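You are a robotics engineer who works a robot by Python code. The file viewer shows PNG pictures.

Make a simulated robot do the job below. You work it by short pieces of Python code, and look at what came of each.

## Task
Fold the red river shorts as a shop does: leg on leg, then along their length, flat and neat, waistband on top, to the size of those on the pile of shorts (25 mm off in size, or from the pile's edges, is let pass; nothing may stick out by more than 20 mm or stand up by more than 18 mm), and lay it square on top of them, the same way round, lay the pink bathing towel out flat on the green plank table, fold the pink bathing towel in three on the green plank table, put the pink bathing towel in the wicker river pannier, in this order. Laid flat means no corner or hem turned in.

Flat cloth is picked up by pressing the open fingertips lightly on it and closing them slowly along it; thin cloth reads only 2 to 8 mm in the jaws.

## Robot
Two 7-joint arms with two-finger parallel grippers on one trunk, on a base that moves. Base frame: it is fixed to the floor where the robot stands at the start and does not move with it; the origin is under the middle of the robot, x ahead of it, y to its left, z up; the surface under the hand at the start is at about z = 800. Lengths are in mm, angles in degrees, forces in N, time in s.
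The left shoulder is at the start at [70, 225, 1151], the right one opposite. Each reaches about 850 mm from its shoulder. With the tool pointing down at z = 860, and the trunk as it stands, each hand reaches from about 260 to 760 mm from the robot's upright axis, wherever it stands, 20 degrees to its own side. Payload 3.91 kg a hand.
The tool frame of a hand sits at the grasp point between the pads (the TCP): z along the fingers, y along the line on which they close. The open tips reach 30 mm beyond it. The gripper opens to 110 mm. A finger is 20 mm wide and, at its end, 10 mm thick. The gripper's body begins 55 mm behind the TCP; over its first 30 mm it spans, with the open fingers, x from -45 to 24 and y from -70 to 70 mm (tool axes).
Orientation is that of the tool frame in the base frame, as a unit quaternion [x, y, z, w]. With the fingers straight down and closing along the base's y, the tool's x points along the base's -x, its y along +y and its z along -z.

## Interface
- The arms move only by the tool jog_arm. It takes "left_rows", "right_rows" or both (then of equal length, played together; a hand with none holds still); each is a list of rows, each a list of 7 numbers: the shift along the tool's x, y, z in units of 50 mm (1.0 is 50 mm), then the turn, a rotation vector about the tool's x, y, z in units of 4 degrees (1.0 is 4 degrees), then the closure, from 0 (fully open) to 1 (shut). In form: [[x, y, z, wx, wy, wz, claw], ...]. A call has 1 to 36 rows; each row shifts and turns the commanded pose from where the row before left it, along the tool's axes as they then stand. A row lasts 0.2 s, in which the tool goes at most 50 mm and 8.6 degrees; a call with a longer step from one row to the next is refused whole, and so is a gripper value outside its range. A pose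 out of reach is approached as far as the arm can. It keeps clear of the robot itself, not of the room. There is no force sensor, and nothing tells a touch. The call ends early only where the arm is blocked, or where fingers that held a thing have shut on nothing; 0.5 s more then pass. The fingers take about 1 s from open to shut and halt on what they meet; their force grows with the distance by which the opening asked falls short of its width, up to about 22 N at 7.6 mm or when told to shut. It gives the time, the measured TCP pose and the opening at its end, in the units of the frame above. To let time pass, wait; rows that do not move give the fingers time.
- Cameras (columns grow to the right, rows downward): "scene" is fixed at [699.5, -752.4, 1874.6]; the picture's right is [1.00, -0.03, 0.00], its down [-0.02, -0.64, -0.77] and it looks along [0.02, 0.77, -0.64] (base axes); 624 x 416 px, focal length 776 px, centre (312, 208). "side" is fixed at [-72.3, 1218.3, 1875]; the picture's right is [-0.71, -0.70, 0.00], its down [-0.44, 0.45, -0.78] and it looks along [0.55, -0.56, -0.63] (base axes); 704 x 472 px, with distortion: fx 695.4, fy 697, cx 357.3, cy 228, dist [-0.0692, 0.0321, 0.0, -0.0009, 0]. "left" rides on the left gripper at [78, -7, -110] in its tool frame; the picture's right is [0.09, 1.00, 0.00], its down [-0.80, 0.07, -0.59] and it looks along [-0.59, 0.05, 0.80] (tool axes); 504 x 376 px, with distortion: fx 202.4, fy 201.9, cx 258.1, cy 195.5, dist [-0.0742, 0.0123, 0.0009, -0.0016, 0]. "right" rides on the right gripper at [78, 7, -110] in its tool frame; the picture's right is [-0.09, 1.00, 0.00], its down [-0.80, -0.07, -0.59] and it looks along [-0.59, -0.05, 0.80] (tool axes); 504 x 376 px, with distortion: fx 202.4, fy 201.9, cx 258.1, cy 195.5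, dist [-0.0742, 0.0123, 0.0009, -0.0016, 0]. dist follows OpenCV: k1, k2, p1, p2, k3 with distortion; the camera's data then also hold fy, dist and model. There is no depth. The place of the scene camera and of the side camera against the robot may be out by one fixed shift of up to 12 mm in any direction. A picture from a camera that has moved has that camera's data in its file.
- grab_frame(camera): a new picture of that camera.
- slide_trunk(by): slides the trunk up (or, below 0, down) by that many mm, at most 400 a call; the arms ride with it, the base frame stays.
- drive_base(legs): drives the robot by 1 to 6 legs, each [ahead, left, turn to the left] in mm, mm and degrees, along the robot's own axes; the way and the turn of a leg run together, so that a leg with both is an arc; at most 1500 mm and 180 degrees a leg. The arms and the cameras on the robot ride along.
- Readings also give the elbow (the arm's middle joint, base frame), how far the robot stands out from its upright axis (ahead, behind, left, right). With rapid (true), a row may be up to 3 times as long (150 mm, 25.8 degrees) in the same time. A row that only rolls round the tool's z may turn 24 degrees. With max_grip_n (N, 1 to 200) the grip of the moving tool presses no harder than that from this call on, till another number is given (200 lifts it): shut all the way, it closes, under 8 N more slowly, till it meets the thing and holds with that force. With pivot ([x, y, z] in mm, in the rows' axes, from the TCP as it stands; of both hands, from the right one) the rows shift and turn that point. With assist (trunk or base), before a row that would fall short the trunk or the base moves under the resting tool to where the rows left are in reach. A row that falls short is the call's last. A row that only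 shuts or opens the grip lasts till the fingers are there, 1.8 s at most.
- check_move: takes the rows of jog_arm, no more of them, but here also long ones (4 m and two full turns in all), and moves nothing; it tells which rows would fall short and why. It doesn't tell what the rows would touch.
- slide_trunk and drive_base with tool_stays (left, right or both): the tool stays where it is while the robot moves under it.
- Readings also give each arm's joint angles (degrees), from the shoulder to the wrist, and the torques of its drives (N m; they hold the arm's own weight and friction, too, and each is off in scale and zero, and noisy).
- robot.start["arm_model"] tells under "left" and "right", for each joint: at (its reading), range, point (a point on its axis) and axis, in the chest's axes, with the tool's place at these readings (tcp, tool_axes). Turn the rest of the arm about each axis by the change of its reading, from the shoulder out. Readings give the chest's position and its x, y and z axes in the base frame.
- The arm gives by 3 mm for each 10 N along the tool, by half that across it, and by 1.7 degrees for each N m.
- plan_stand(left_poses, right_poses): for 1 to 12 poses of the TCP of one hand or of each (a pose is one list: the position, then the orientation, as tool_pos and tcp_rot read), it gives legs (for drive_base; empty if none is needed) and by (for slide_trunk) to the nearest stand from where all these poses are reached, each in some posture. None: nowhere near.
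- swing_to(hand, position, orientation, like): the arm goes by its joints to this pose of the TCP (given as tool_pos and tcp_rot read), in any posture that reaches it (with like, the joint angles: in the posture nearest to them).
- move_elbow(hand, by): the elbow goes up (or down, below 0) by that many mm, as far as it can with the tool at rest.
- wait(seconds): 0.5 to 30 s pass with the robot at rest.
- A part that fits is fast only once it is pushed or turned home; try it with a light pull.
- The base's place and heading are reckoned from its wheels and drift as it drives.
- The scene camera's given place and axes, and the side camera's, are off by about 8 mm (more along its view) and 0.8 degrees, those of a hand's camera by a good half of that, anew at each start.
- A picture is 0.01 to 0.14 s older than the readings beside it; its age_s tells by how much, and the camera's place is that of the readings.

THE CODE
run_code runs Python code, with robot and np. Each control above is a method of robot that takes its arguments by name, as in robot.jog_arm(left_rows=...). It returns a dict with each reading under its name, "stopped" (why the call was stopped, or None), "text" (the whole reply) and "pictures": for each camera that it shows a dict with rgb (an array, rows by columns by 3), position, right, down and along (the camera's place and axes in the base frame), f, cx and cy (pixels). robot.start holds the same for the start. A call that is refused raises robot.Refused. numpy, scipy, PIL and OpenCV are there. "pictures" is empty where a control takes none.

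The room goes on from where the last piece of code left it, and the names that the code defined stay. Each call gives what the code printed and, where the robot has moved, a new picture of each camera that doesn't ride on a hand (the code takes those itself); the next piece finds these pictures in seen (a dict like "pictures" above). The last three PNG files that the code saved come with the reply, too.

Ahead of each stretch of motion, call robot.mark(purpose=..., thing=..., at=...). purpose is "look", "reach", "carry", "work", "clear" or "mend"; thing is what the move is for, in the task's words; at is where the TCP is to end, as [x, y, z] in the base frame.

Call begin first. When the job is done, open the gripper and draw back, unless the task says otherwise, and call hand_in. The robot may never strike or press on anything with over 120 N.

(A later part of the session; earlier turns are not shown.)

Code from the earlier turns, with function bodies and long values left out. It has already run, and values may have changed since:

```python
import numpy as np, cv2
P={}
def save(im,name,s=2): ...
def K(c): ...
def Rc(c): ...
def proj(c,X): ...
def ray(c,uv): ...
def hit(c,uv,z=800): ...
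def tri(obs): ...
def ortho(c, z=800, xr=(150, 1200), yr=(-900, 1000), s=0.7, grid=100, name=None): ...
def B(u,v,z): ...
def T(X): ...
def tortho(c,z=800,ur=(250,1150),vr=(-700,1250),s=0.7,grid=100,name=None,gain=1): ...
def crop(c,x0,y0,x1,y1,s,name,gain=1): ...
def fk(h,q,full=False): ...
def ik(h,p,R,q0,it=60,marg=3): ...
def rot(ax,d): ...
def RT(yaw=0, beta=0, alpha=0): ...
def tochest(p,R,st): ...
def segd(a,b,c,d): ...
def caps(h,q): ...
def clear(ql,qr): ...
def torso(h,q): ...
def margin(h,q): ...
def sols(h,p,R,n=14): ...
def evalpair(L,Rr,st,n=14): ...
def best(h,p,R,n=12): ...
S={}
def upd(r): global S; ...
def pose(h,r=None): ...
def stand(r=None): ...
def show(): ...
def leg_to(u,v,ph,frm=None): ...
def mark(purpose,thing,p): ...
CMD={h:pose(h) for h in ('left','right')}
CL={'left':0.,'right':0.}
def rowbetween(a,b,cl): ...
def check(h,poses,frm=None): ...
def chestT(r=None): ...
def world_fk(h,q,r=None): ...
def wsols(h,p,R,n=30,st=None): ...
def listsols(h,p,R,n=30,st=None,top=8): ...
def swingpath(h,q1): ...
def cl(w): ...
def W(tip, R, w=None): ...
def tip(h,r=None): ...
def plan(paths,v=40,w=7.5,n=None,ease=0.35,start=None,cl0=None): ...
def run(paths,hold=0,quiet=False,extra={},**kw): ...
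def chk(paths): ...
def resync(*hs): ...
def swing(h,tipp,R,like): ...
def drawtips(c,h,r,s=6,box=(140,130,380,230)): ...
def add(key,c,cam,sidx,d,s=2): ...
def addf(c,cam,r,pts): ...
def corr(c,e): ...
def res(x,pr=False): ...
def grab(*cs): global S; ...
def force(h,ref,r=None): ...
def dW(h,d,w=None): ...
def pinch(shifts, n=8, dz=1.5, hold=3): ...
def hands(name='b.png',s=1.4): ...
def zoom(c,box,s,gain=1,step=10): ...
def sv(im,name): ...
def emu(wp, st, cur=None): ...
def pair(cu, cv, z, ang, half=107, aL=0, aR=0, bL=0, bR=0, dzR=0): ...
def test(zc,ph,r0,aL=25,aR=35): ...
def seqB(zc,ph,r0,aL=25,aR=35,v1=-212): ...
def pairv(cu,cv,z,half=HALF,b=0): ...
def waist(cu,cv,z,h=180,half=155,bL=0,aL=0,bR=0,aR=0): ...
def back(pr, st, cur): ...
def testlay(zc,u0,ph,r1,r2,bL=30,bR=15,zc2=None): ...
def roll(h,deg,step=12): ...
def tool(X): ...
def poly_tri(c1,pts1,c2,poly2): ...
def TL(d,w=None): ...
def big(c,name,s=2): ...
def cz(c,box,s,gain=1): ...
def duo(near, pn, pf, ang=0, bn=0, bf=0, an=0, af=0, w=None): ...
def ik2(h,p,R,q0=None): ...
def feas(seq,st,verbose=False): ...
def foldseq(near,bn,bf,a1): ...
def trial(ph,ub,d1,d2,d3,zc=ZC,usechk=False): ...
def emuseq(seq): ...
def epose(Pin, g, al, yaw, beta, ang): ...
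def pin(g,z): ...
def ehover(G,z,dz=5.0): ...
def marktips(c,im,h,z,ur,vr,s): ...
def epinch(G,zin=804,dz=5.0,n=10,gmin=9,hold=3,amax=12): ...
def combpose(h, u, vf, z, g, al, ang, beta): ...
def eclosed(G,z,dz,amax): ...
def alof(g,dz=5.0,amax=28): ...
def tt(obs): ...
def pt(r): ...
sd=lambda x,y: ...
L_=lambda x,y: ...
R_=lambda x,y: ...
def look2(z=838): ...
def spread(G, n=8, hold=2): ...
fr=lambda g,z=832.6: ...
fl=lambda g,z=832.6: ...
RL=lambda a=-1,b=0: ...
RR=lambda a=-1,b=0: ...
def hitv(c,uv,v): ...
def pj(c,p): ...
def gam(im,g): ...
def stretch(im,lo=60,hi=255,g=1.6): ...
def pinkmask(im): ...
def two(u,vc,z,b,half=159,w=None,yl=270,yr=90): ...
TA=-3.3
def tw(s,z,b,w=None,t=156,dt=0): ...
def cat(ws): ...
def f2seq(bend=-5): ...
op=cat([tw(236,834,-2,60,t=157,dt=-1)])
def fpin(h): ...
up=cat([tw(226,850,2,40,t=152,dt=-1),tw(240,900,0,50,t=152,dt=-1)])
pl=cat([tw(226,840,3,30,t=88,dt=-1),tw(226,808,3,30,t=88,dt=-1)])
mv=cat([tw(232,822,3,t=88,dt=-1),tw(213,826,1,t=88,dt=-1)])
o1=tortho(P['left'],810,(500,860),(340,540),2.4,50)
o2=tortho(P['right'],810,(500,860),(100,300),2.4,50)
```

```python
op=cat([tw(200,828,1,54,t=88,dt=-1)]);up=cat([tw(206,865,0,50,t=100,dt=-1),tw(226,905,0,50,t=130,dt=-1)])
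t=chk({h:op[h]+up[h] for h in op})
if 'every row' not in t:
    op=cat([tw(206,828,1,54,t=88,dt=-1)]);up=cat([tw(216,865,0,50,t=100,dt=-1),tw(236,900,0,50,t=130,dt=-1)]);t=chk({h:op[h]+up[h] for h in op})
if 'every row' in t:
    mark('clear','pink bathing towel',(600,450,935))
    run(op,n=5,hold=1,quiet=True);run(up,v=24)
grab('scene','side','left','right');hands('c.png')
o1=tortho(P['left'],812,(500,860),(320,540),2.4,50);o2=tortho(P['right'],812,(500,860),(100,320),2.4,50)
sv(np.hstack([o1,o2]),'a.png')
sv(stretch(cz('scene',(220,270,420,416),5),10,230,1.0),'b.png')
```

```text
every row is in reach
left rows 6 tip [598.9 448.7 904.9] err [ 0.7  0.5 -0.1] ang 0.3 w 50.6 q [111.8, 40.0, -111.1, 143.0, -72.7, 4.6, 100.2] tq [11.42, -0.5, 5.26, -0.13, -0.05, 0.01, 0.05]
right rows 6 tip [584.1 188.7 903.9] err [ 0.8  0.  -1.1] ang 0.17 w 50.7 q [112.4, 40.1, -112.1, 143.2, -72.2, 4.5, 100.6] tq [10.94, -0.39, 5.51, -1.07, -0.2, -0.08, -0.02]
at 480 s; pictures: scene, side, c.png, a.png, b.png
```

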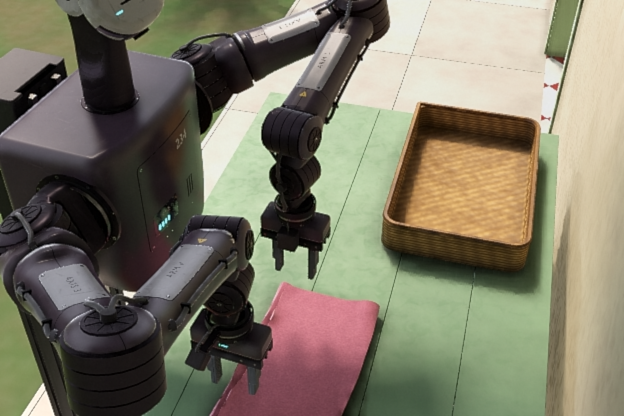

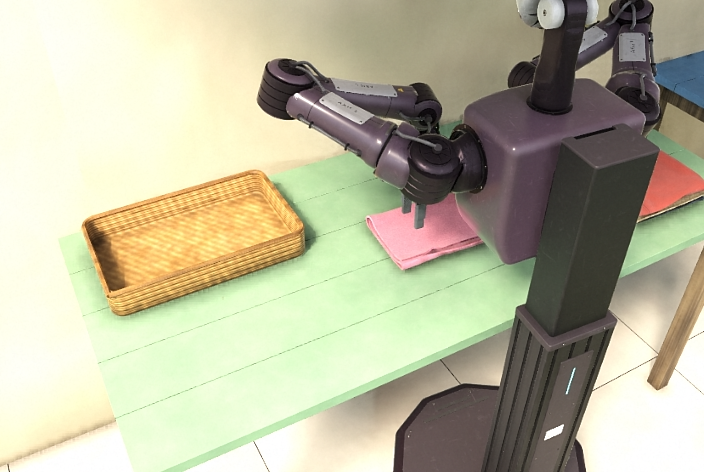

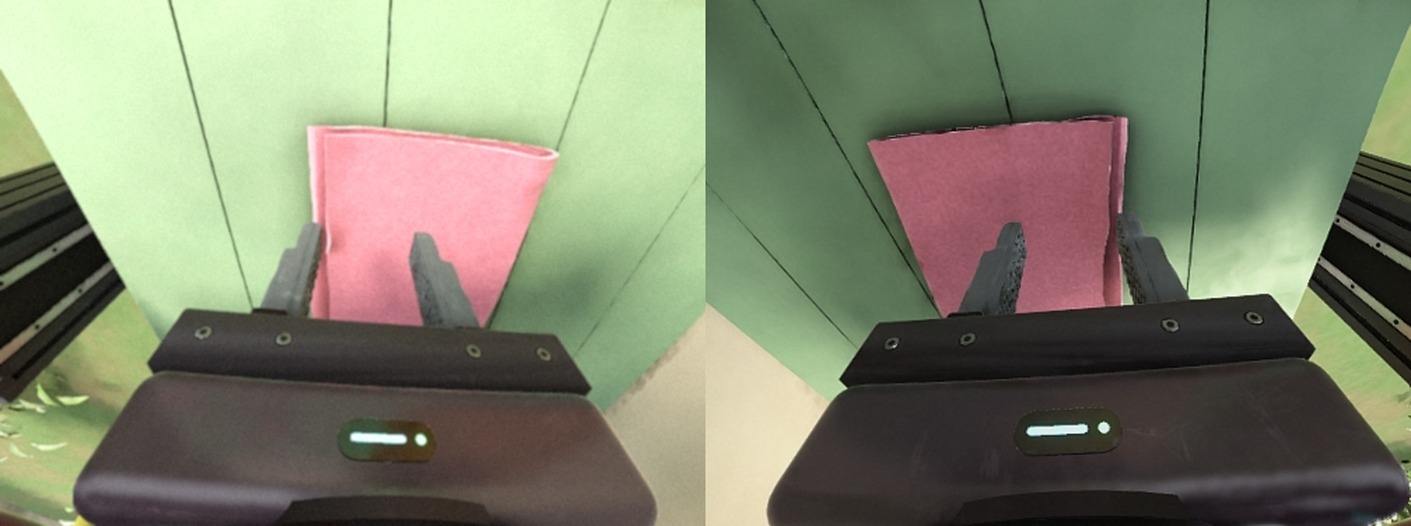

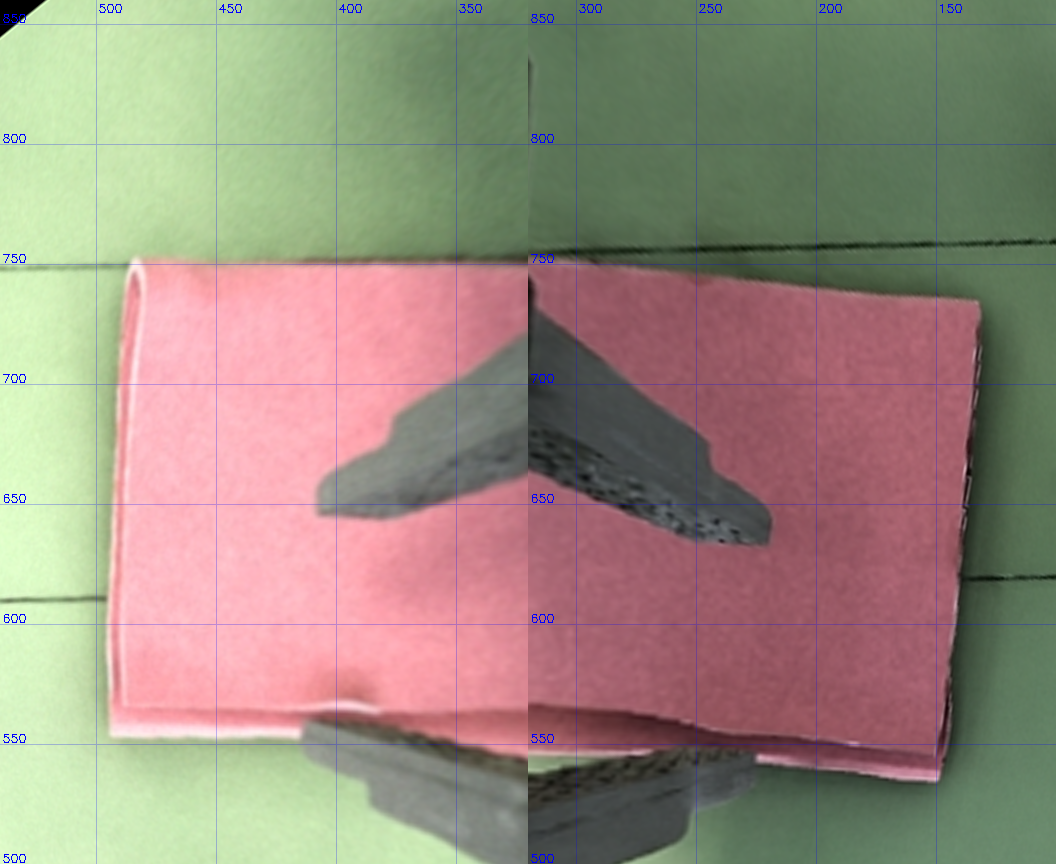

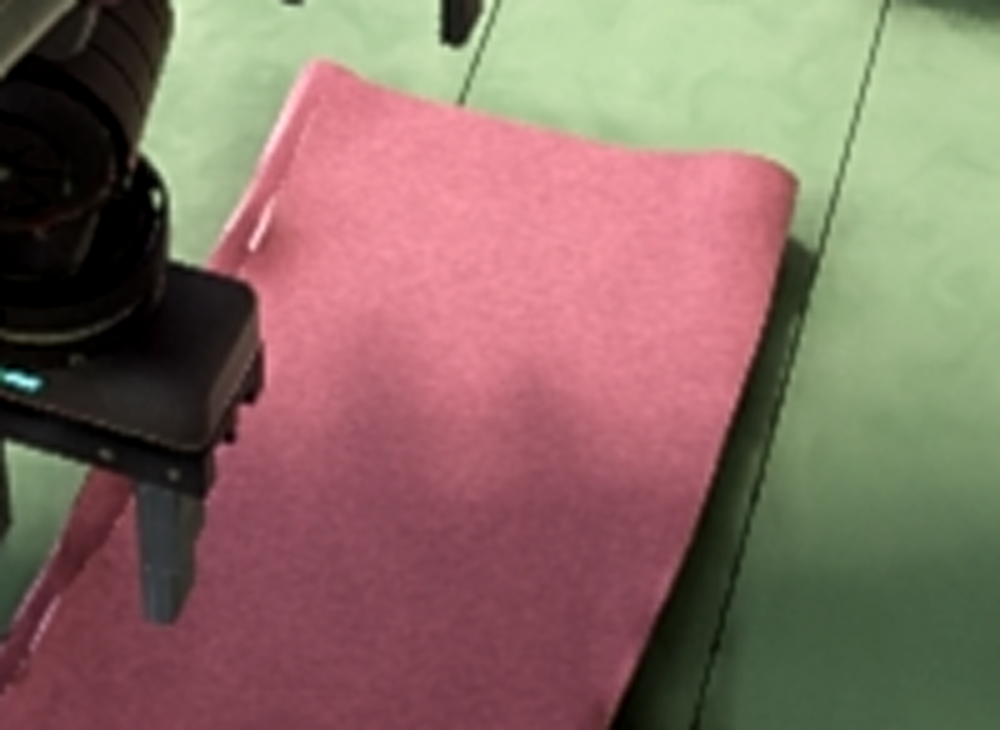

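```python
def tpin(g,b,z=809,si=222,t=130):
    # inner (far) finger's corner at s=si, height z
    return tw(si-g/2*np.cos(np.radians(b)),z-g/2*np.sin(np.radians(b)),b,g,t=t,dt=-1)
for ub in (306.6,270,240):
  for bm in (14,22):
    st_=(ub,335,-3.2,stand()[3])
    seq=[(st_,tpin(48,10,850)),(st_,tpin(48,10)),(st_,tpin(15,bm)),(st_,tw(260,870,bm,t=130)),(st_,tw(370,1000,bm,t=130)),(st_,tw(400,1090,25,t=130))]
    print(ub,bm,feas(seq,None)[:2]);t=chk(emuseq(seq))
PC=np.array([841,892.]);PA=2
def pw(s,z,b,w=None,t=130):
    Rz=rot('z',PA);o={}
    for h,sg,y in (('left',1,270),('right',-1,90)):
        o[h]=W(np.r_[PC,0]+Rz@np.array([s,sg*t,z]),Rz@RT(y,b),w)
    return o
for st_ in [(265,775,10,1200),(245,790,8,1200)]:
    seq=[(st_,x) for x in [pw(-60,1090,25),pw(95,1080,30),pw(100,985,25),pw(30,905,12),pw(-62,838,-4),pw(-75,840,-4),pw(-70,960,0)]]
    print(st_,feas(seq,None)[:2]);t=chk(emuseq(seq))
```

```text
306.6 14 (np.float64(22.24226873899094), -99)
left hand would fall short: row 1 (row 1: joint 4, 5 at its end (1 is at the shoulder); short by 46.0 mm and 7.0 degrees; another posture of the arm reaches the last pose; with assist the robot looks for a place from which the rows are in reach)
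right hand would fall short: row 1 (row 1: joint 4, 5 at its end (1 is at the shoulder); short by 50.0 mm and 7.0 degrees; another posture of the arm reaches the last pose; with assist the robot looks for a place from which the rows are in reach)
306.6 22 (np.float64(22.24226873899094), -99)
left hand would fall short: row 1, 4, 5 (row 1: joint 4, 5 at its end (1 is at the shoulder); short by 46.0 mm and 7.0 degrees; another posture of the arm reaches the last pose; with assist the robot looks for a place from which the rows are in reach)
right hand would fall short: row 1, 4, 5 (row 1: joint 4, 5 at its end (1 is at the shoulder); short by 50.0 mm and 7.0 degrees; another posture of the arm reaches the last pose; with assist the robot looks for a place from which the rows are in reach)
270 14 (np.float64(1.4457342380601363), -99)
every row is in reach
270 22 (np.float64(1.4457342380601363), -99)
every row is in reach
240 14 (np.float64(0.28427645428368786), np.float64(133.4657425505174))
every row is in reach
240 22 (np.float64(0.2850598420952029), np.float64(130.4282616306807))
every row is in reach
(265, 775, 10, 1200) (np.float64(0.23988114196319135), np.float64(139.1347887188254))
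every row is in reach
(245, 790, 8, 1200) (np.float64(0.26324402254762713), np.float64(136.19714558941))
every row is in reach
at 480 s; pictures: scene, side
```

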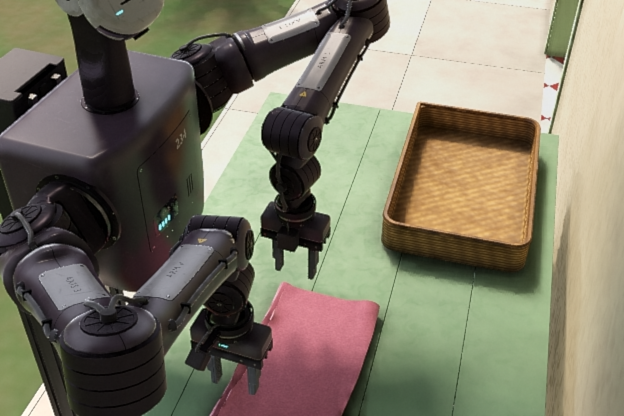

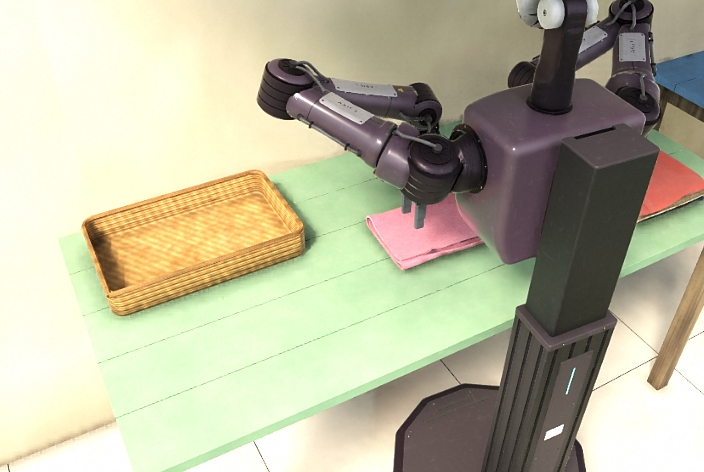

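```python
import inspect
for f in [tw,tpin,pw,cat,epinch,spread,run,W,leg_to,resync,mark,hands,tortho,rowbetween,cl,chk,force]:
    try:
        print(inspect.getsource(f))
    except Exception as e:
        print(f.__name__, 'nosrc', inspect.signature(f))
print(stand(), tip('left'), tip('right'), CL)
P=grab('scene','side','left','right')
sv(P['scene']['rgb'],'a_scene.png'); sv(P['side']['rgb'],'a_side.png')
sv(np.hstack([P['left']['rgb'],P['right']['rgb']]),'a_hands.png')
```

```text
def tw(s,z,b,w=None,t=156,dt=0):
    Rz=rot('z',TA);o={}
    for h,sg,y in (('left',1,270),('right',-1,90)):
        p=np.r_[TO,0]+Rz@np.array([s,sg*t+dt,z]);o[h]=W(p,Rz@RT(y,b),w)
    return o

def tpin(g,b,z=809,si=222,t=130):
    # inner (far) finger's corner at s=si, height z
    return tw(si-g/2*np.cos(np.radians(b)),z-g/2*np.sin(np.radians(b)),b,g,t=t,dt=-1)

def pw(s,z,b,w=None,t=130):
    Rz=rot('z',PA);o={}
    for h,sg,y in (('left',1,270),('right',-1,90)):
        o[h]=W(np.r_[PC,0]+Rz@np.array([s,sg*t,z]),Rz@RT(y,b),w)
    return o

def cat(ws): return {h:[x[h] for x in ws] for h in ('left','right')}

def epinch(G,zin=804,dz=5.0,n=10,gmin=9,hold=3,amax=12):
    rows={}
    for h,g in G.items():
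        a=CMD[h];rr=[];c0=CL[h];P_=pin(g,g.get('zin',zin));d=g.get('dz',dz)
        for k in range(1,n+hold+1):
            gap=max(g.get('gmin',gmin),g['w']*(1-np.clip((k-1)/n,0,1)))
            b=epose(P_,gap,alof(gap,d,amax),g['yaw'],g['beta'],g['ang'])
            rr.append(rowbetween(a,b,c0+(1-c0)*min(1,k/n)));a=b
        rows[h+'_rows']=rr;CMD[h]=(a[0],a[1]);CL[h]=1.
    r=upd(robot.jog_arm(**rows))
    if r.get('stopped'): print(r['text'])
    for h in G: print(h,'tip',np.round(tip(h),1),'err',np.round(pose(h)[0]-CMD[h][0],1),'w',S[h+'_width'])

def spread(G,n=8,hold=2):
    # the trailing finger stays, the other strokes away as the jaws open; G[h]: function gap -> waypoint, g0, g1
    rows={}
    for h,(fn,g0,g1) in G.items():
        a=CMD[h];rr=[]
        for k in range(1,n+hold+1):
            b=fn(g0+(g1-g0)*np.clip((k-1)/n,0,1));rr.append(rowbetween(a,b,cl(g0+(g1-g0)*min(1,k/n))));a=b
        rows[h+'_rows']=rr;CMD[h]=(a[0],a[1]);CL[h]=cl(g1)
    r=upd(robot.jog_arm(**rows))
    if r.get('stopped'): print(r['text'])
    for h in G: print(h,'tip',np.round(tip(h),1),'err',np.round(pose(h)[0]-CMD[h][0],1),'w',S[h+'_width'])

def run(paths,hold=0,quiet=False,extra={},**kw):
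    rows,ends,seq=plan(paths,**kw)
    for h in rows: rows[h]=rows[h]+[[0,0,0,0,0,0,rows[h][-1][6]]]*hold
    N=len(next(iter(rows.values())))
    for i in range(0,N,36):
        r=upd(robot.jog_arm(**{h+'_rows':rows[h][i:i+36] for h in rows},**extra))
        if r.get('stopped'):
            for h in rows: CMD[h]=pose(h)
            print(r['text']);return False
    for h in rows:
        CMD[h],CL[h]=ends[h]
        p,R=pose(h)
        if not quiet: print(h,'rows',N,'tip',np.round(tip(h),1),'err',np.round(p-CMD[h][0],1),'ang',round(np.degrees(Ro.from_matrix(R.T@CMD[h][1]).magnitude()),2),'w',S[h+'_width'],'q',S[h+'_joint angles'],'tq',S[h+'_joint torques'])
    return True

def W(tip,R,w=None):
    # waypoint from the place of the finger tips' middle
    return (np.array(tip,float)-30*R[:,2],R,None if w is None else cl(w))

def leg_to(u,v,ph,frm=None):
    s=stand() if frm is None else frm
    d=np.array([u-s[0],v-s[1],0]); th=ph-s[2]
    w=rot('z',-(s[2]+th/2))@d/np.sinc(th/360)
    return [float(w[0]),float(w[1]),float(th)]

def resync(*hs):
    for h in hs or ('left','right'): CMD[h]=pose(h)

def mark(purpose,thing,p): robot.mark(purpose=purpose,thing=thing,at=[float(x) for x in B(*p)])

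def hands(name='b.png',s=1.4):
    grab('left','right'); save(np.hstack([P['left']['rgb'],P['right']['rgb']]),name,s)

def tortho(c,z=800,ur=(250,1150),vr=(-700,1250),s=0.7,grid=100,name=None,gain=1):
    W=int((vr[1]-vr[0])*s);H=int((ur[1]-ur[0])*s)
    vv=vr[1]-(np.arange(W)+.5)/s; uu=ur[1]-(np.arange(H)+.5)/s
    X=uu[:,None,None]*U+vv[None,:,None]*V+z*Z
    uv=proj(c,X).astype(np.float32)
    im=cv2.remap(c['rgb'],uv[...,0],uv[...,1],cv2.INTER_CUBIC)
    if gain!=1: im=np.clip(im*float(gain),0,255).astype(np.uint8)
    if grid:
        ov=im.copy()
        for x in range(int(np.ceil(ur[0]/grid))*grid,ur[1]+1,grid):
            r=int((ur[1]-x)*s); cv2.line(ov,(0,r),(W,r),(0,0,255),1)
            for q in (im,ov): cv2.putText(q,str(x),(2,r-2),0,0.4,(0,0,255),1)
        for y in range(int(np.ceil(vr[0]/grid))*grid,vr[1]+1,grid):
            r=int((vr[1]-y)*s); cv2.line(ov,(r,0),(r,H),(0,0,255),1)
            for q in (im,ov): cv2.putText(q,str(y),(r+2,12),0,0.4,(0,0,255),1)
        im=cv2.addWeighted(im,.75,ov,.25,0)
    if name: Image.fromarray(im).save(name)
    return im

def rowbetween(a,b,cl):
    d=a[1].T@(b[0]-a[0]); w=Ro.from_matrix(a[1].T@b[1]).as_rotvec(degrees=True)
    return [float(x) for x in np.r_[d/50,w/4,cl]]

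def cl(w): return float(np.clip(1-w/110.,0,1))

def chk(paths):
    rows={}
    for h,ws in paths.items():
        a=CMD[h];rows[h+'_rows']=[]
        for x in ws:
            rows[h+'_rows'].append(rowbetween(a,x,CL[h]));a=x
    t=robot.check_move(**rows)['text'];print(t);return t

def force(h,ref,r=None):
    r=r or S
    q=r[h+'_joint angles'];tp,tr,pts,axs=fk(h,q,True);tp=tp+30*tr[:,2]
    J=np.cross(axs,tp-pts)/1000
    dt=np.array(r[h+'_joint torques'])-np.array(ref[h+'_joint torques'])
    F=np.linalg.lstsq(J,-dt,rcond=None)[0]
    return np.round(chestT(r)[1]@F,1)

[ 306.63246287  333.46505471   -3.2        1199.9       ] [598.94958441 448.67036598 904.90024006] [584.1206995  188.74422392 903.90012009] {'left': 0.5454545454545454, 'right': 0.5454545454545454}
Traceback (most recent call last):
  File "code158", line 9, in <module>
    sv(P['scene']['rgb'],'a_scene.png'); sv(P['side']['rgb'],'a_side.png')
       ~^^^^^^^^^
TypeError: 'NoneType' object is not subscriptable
at 480 s; pictures: none, as the robot has not moved
```

```python
P={}
grab('scene','side','left','right')
sv(P['scene']['rgb'],'a_scene.png'); sv(P['side']['rgb'],'a_side.png')
sv(np.hstack([P['left']['rgb'],P['right']['rgb']]),'a_hands.png')
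```

```text
at 480 s; pictures: a_scene.png, a_side.png, a_hands.png
```

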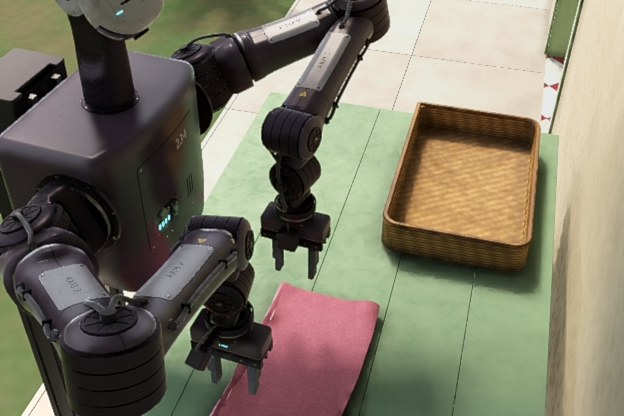

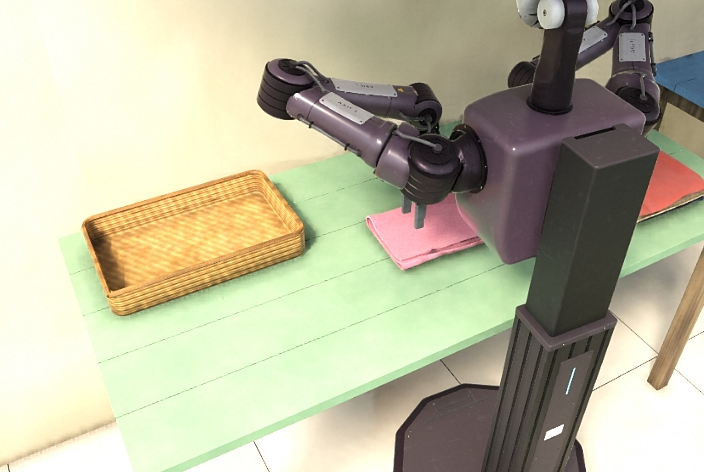

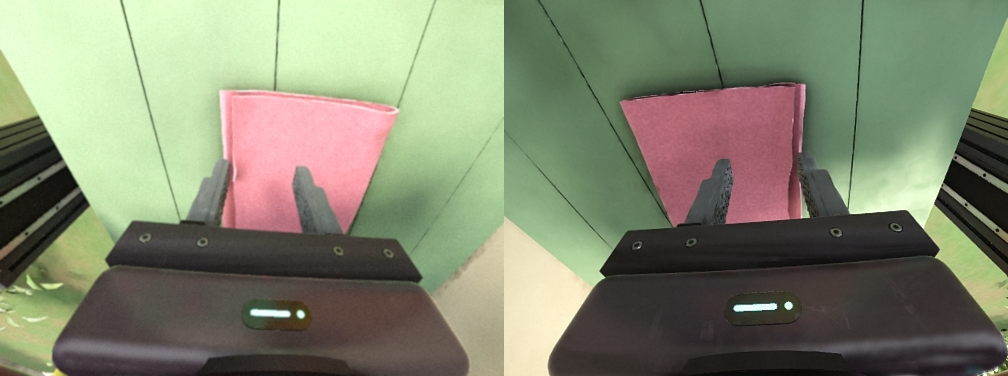

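```python
mark('reach','pink bathing towel',(563,320,840))
r=upd(robot.drive_base(legs=[leg_to(258,336,-3.2)])); print(r['text'][:600]); resync()
print(stand(),tip('left'),tip('right'))
grab('left','right','scene','side')
ur=(480,800);vr=(90,540);s=2.0
ims=[marktips(P[h],tortho(P[h],812,ur,vr,s,50,None,1.0 if h=='left' else 1.5),h,812,ur,vr,s) for h in ('left','right')]
sv(np.vstack(ims),'b.png'); hands('c.png')
```

```text
time_s: 481.6
left_tool_pos: [653.5, 279.8, 935.1]
left_tcp_rot: [0.818, 0.576, -0.001, 0.001]
left_width: 50.6
left_joint angles: [111.7, 39.9, -111.1, 142.9, -72.7, 4.5, 100.2]
left_joint torques: [10.91, -0.58, 4.82, -0.05, 0.07, 0.1, -0.02]
left_elbow: [759.0, 533.0, 1283.0]
right_tool_pos: [566.5, 34.6, 934.0]
right_tcp_rot: [-0.577, 0.817, 0.001, -0.001]
right_width: 50.7
right_joint angles: [112.4, 40.0, -112.1, 143.1, -72.2, 4.4, 100.6]
right_joint torques: [10.43, 0.16, 5.14, -1.24, -0.01, 0.05, -0.08]
right_elbow: [490.0, -228.0, 1285.0]
trunk travel left (down, up): [-695.0, 245.0]

[ 260.69552591  340.55715052   -2.6        1199.9       ] [548.71174314 451.8849376  905.10011989] [533.93434546 192.19730399 904.00011995]
at 482 s; pictures: scene, side, b.png, c.png
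```

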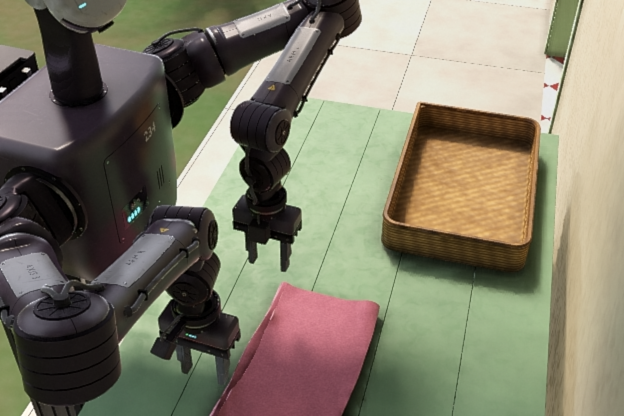

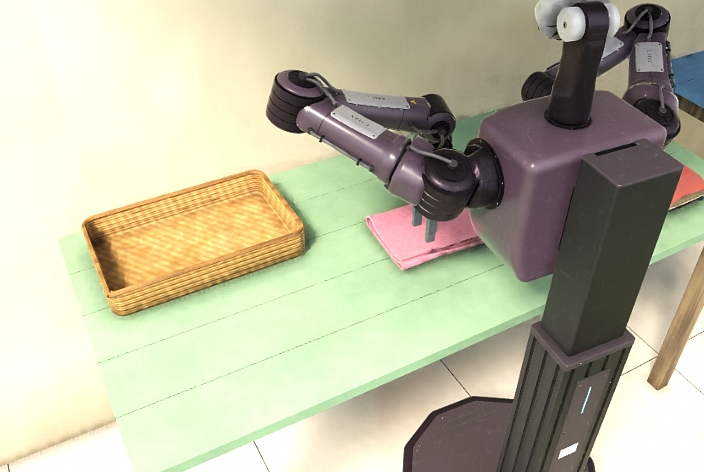

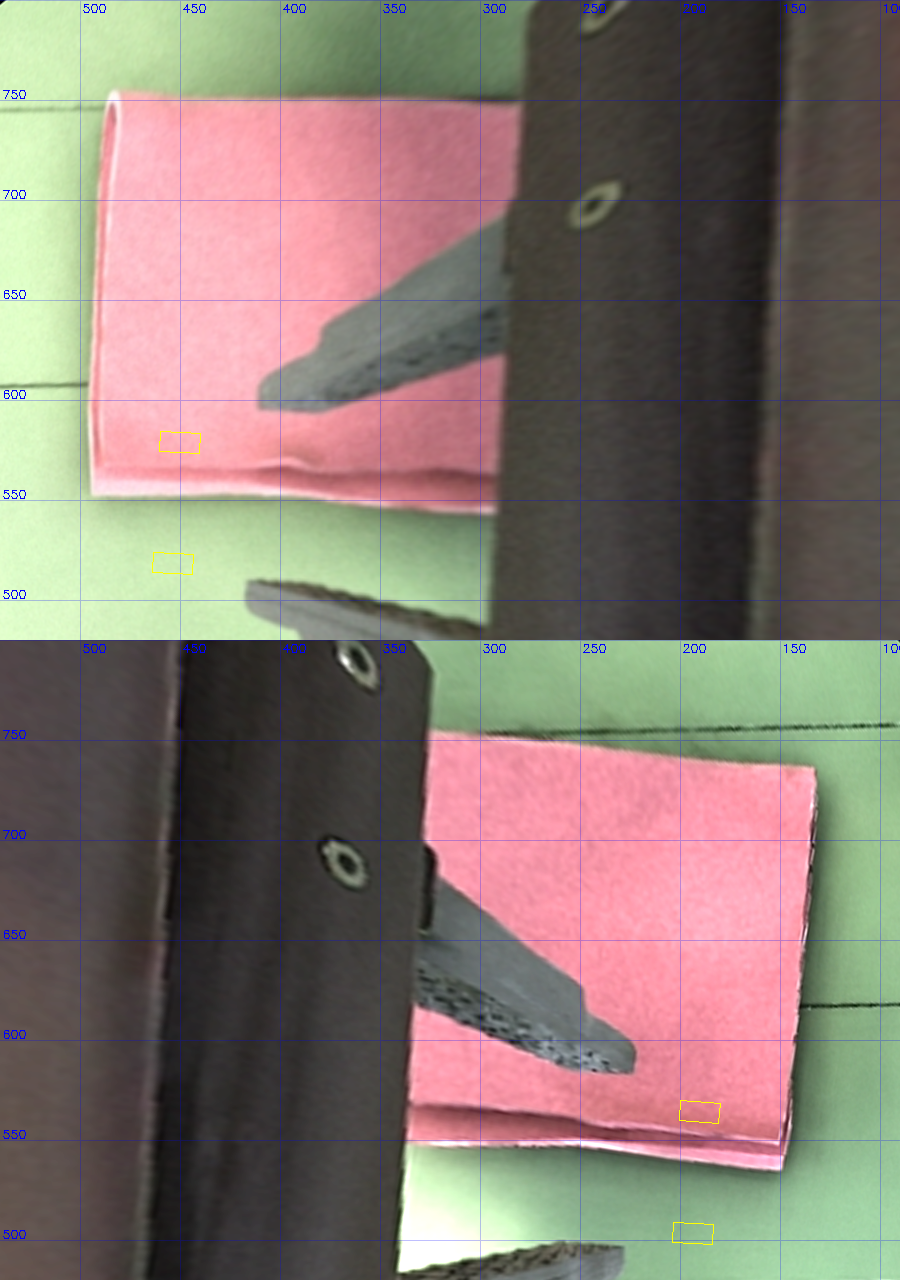

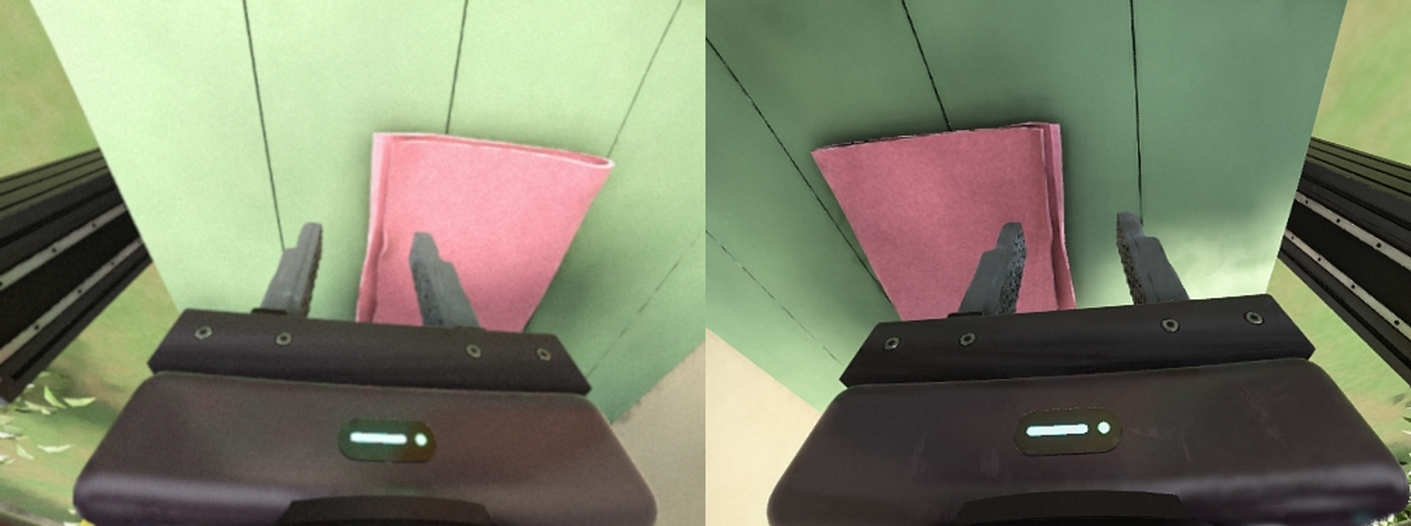

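```python
p=cat([tpin(48,10,850),tpin(48,10,810)])
t=chk(cat([tpin(48,10,850),tpin(48,10,809),tpin(15,22,809),tw(260,870,25,t=130),tw(370,1000,25,t=130),tw(400,1090,25,t=130)]))
if 'every row' in t:
    mark('reach','pink bathing towel',(560,320,835))
    ref0=dict(S)
    run(p,v=25)
    for h in ('left','right'): print(h,force(h,ref0))
    hands('c.png',1.4)
```

```text
every row is in reach
left rows 7 tip [571.3 449.9 806.9] err [0.5 0.  1. ] ang 0.1 w 47.7 q [97.6, 33.6, -124.2, 135.7, -64.8, -26.2, 96.4] tq [11.26, 0.27, 4.26, 2.53, -0.06, -0.13, -0.05]
right rows 7 tip [556.5 190.1 806.6] err [ 0.6 -0.1  0.7] ang 0.26 w 48.0 q [98.1, 33.8, -125.0, 136.1, -64.5, -26.7, 96.9] tq [11.44, 0.78, 4.73, 2.23, 0.08, 0.01, -0.04]
left [ 4.2 -3.5 -8.8]
right [  6.1   3.1 -13. ]
at 483 s; pictures: scene, side, c.png
```

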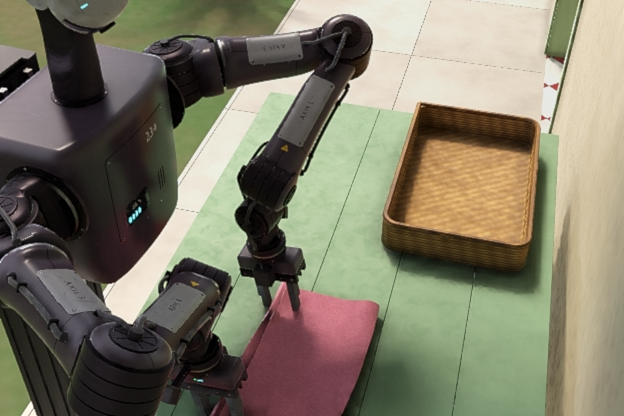

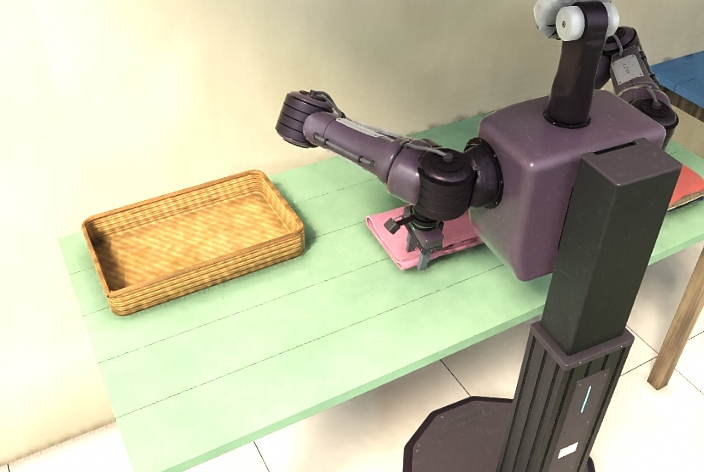

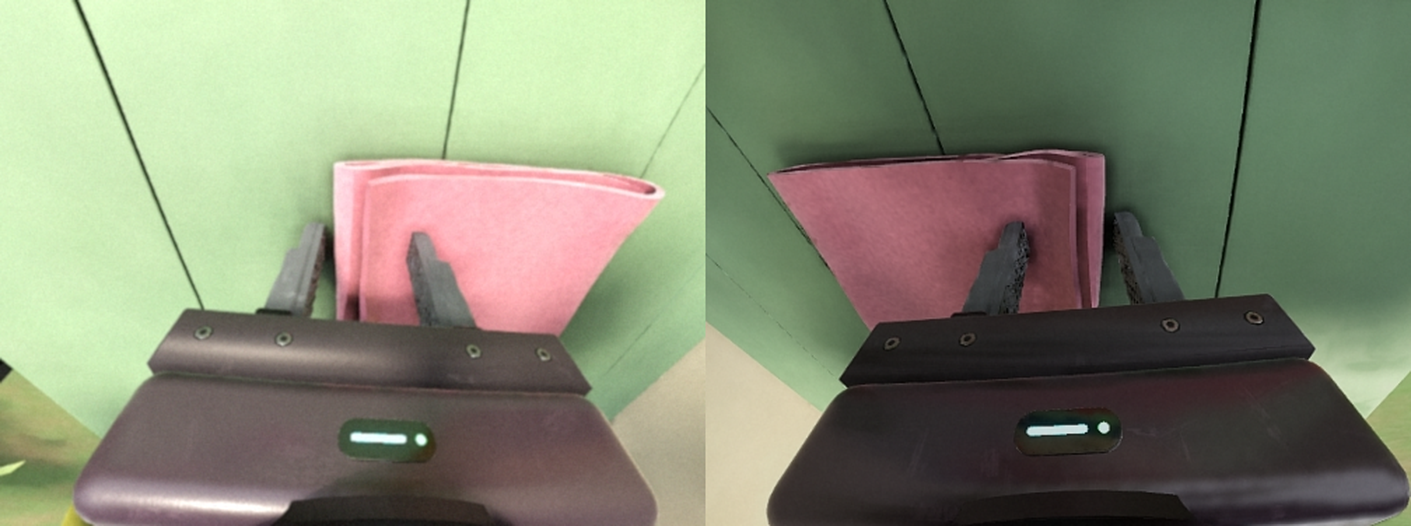

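```python
def tclose(n=10,hold=3,g0=48,gmin=15,zin=809):
    rows={}
    for h in ('left','right'):
        a=CMD[h];rr=[];c0=CL[h]
        for k in range(1,n+hold+1):
            gap=max(gmin,g0*(1-np.clip((k-1)/n,0,1)))
            b_=max(10,np.degrees(np.arcsin(9.6/(gap+10))))
            b=tpin(gap,b_,zin)[h]
            rr.append(rowbetween(a,b,c0+(1-c0)*min(1,k/n)));a=b
        rows[h+'_rows']=rr;CMD[h]=(a[0],a[1]);CL[h]=1.
    r=upd(robot.jog_arm(**rows))
    if r.get('stopped'): print(r['text'])
    for h in ('left','right'): print(h,'tip',np.round(tip(h),1),'err',np.round(pose(h)[0]-CMD[h][0],1),'w',S[h+'_width'])
tclose()
hands('c.png',1.4)
sv(np.hstack([cz('left',(180,80,380,240),3.5),cz('right',(136,80,336,240),3.5,1.5)]),'d.png')
```

```text
left tip [586.4 447.2 808.3] err [-1.  -1.4  2.2] w 8.8
right tip [572.3 191.2 808.5] err [-0.3  1.7  2.3] w 10.2
at 486 s; pictures: scene, side, c.png, d.png
```

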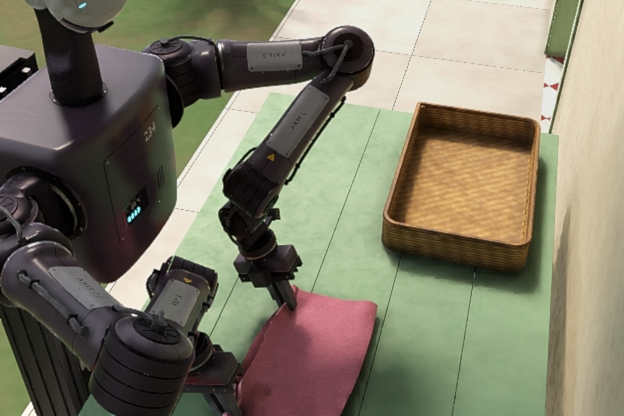

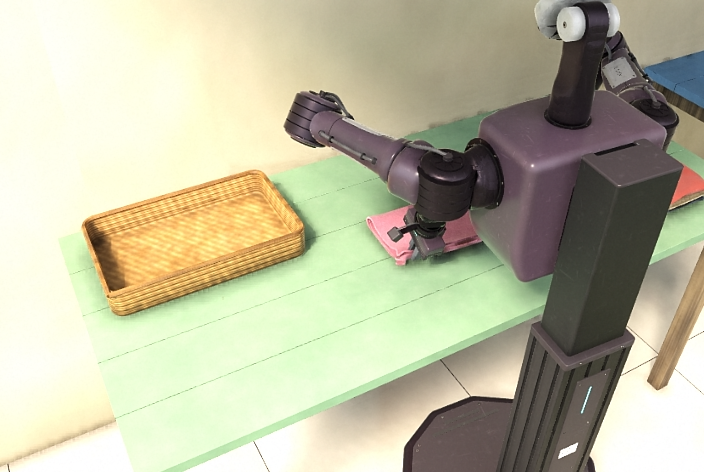

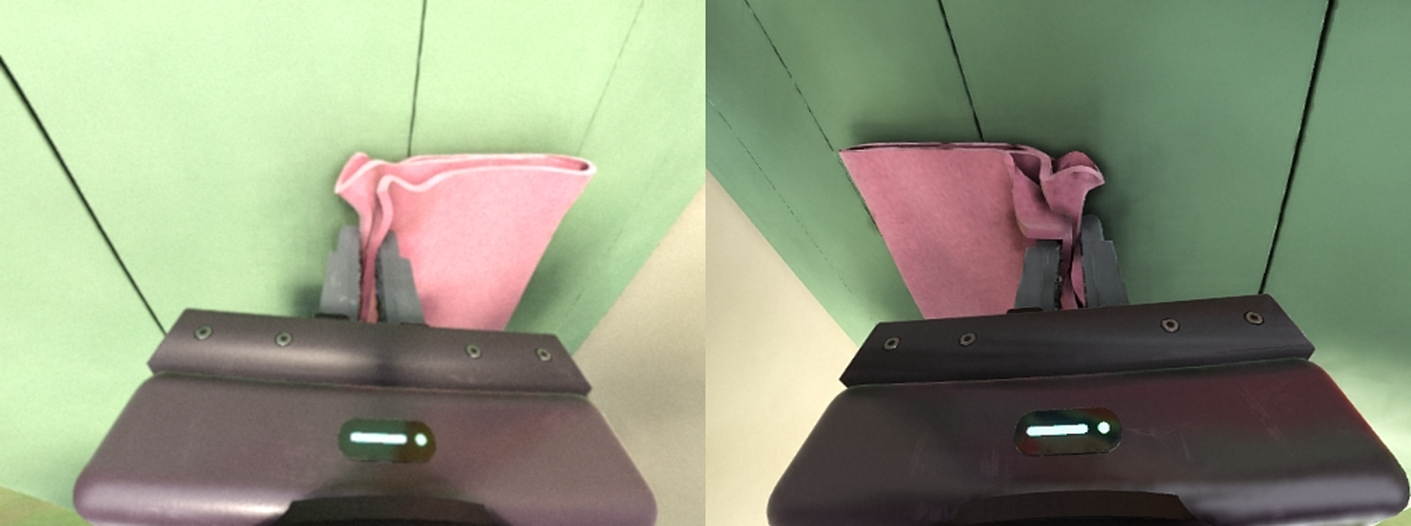

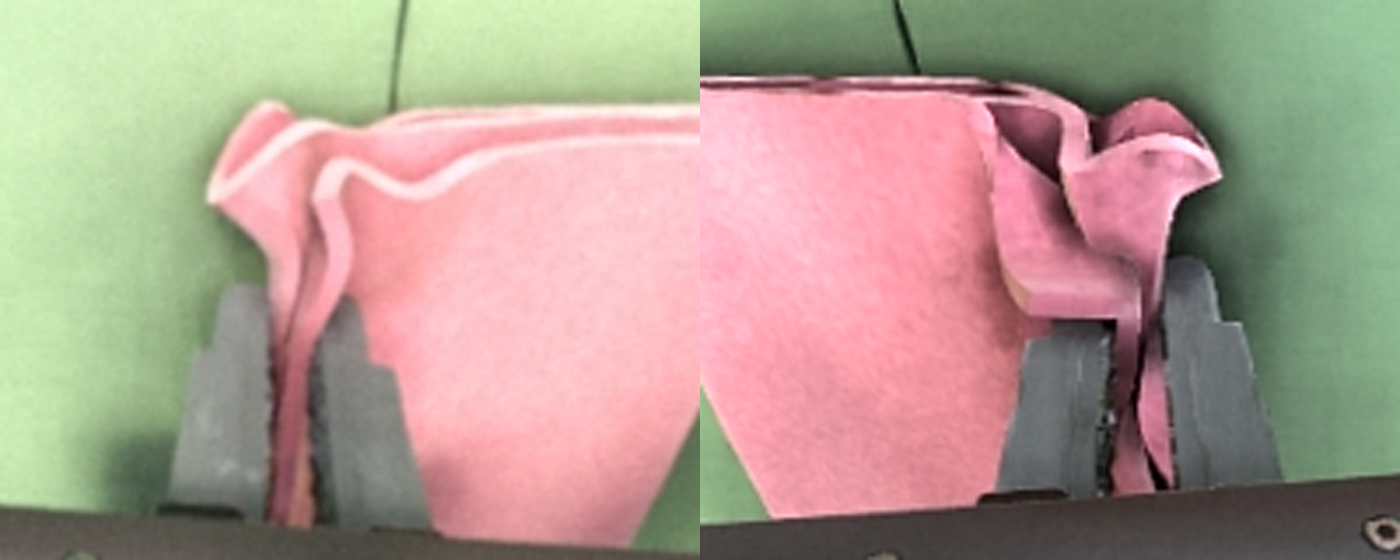

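```python
p=cat([tw(245,865,23,t=130,dt=-1),tw(330,975,25,t=130,dt=-1),tw(395,1110,25,t=130,dt=-1)])
t=chk(p)
if 'every row' in t:
    mark('carry','pink bathing towel',(750,310,1137))
    run(p,v=28,hold=1)
    hands('c.png',1.4)
```

```text
every row is in reach
left rows 16 tip [ 767.5  438.1 1109.6] err [ 0.6 -0.4 -0.4] ang 0.4 w 7.7 q [143.3, 34.2, -116.7, 115.6, -70.9, 16.7, 78.2] tq [12.9, -0.06, 5.8, -4.42, -0.14, -0.66, 0.0]
right rows 16 tip [ 752.1  179.  1110. ] err [0.  0.1 0. ] ang 0.19 w 8.5 q [142.8, 35.4, -115.8, 116.1, -72.2, 16.1, 78.2] tq [12.94, 0.26, 6.19, -5.63, -0.22, -0.62, -0.1]
at 491 s; pictures: scene, side, c.png
```

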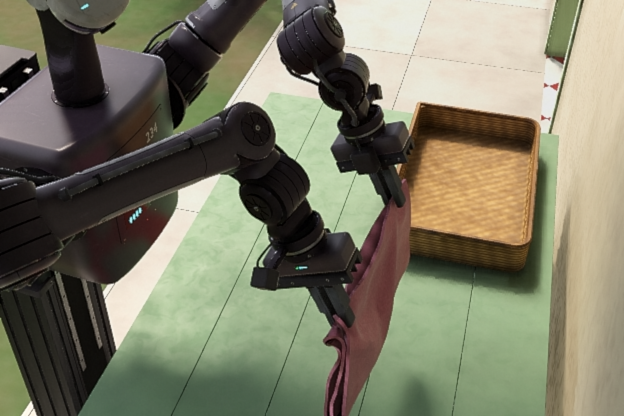

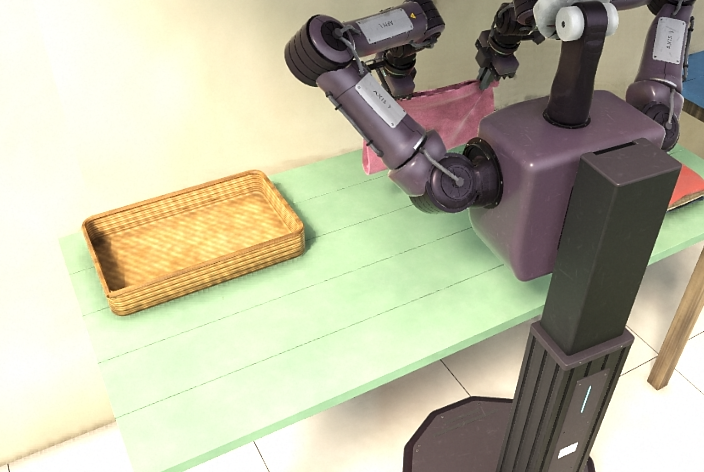

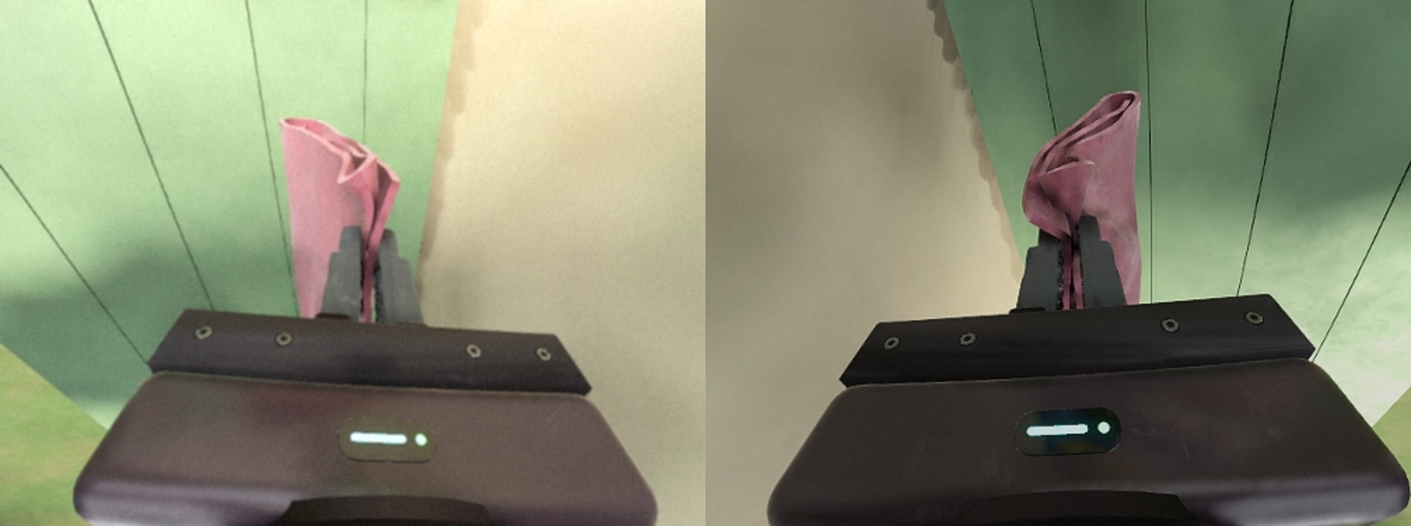

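```python
grab('scene','side','left','right')
X,e=tri([(P['side'],(367,175)),(P['left'],(204,87))]);print(T(X),e)
for h in ('left','right'):
    print(h,[np.round(T(hit(P[h],uv,z))) for z in (900,925,950) for uv in ([(204,87)] if h=='left' else [((1132-706)/1.4,92/1.4)])])
ur=(620,1080);vr=(600,1200);s=1.3
sv(np.hstack([tortho(P[c],900,ur,vr,s,50) for c in ('scene','side')]),'b.png')
print({k:S[k] for k in S if 'stand' in k or 'out' in k})
print(PC,PA)
```

```text
[757.84190183 466.39909525 941.61158862] [9.1, 9.1]
left [array([770., 468., 900.]), array([765., 472., 925.]), array([760., 476., 950.])]
right [array([769., 126., 900.]), array([762., 125., 925.]), array([756., 123., 950.])]
{"left joints allow a turn about the tool's z of": [260.0, -90.0], "right joints allow a turn about the tool's z of": [90.0, -260.0], 'stands out': [520.0, 260.0, 450.0, 460.0]}
[841. 892.] 2
at 492 s; pictures: b.png
```

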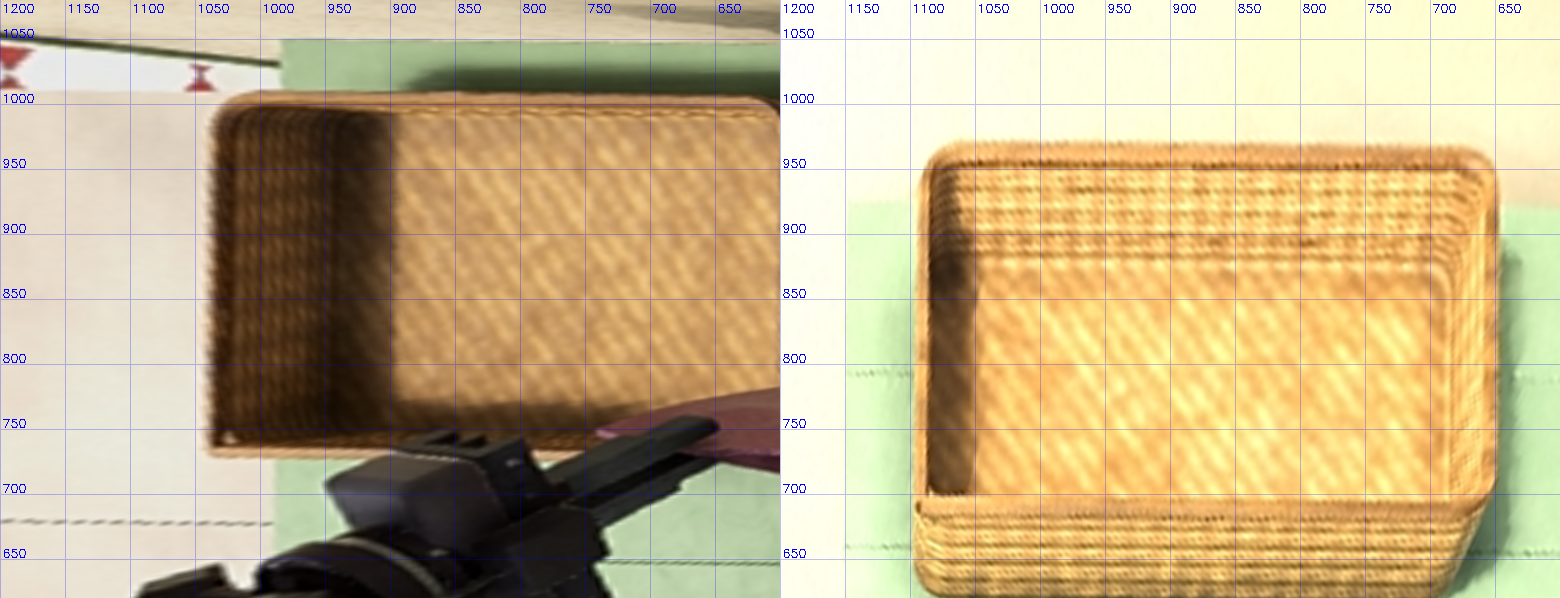

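```python
mark('carry','pink bathing towel',(748,860,1137))
r=upd(robot.drive_base(legs=[leg_to(257,782,8.5)])); print(r.get('stopped')); resync()
print(stand(),tip('left'),tip('right'),S['left_width'],S['right_width'])
hands('c.png',1.4)
ur=(620,1080);vr=(600,1200);s=1.3
sv(np.vstack([np.hstack([tortho(P[c],z,ur,vr,s,50,None,1 if c=='left' else 1.4) for c in ('left','right')]) for z in (880,808)]),'b.png')
```

```text
None
[ 264.23641608  782.72371653    7.6        1199.5       ] [ 742.80716832  980.01067489 1109.24108355] [ 775.21147926  722.65629385 1109.98896514] 7.7 8.5
at 496 s; pictures: scene, side, c.png, b.png
```

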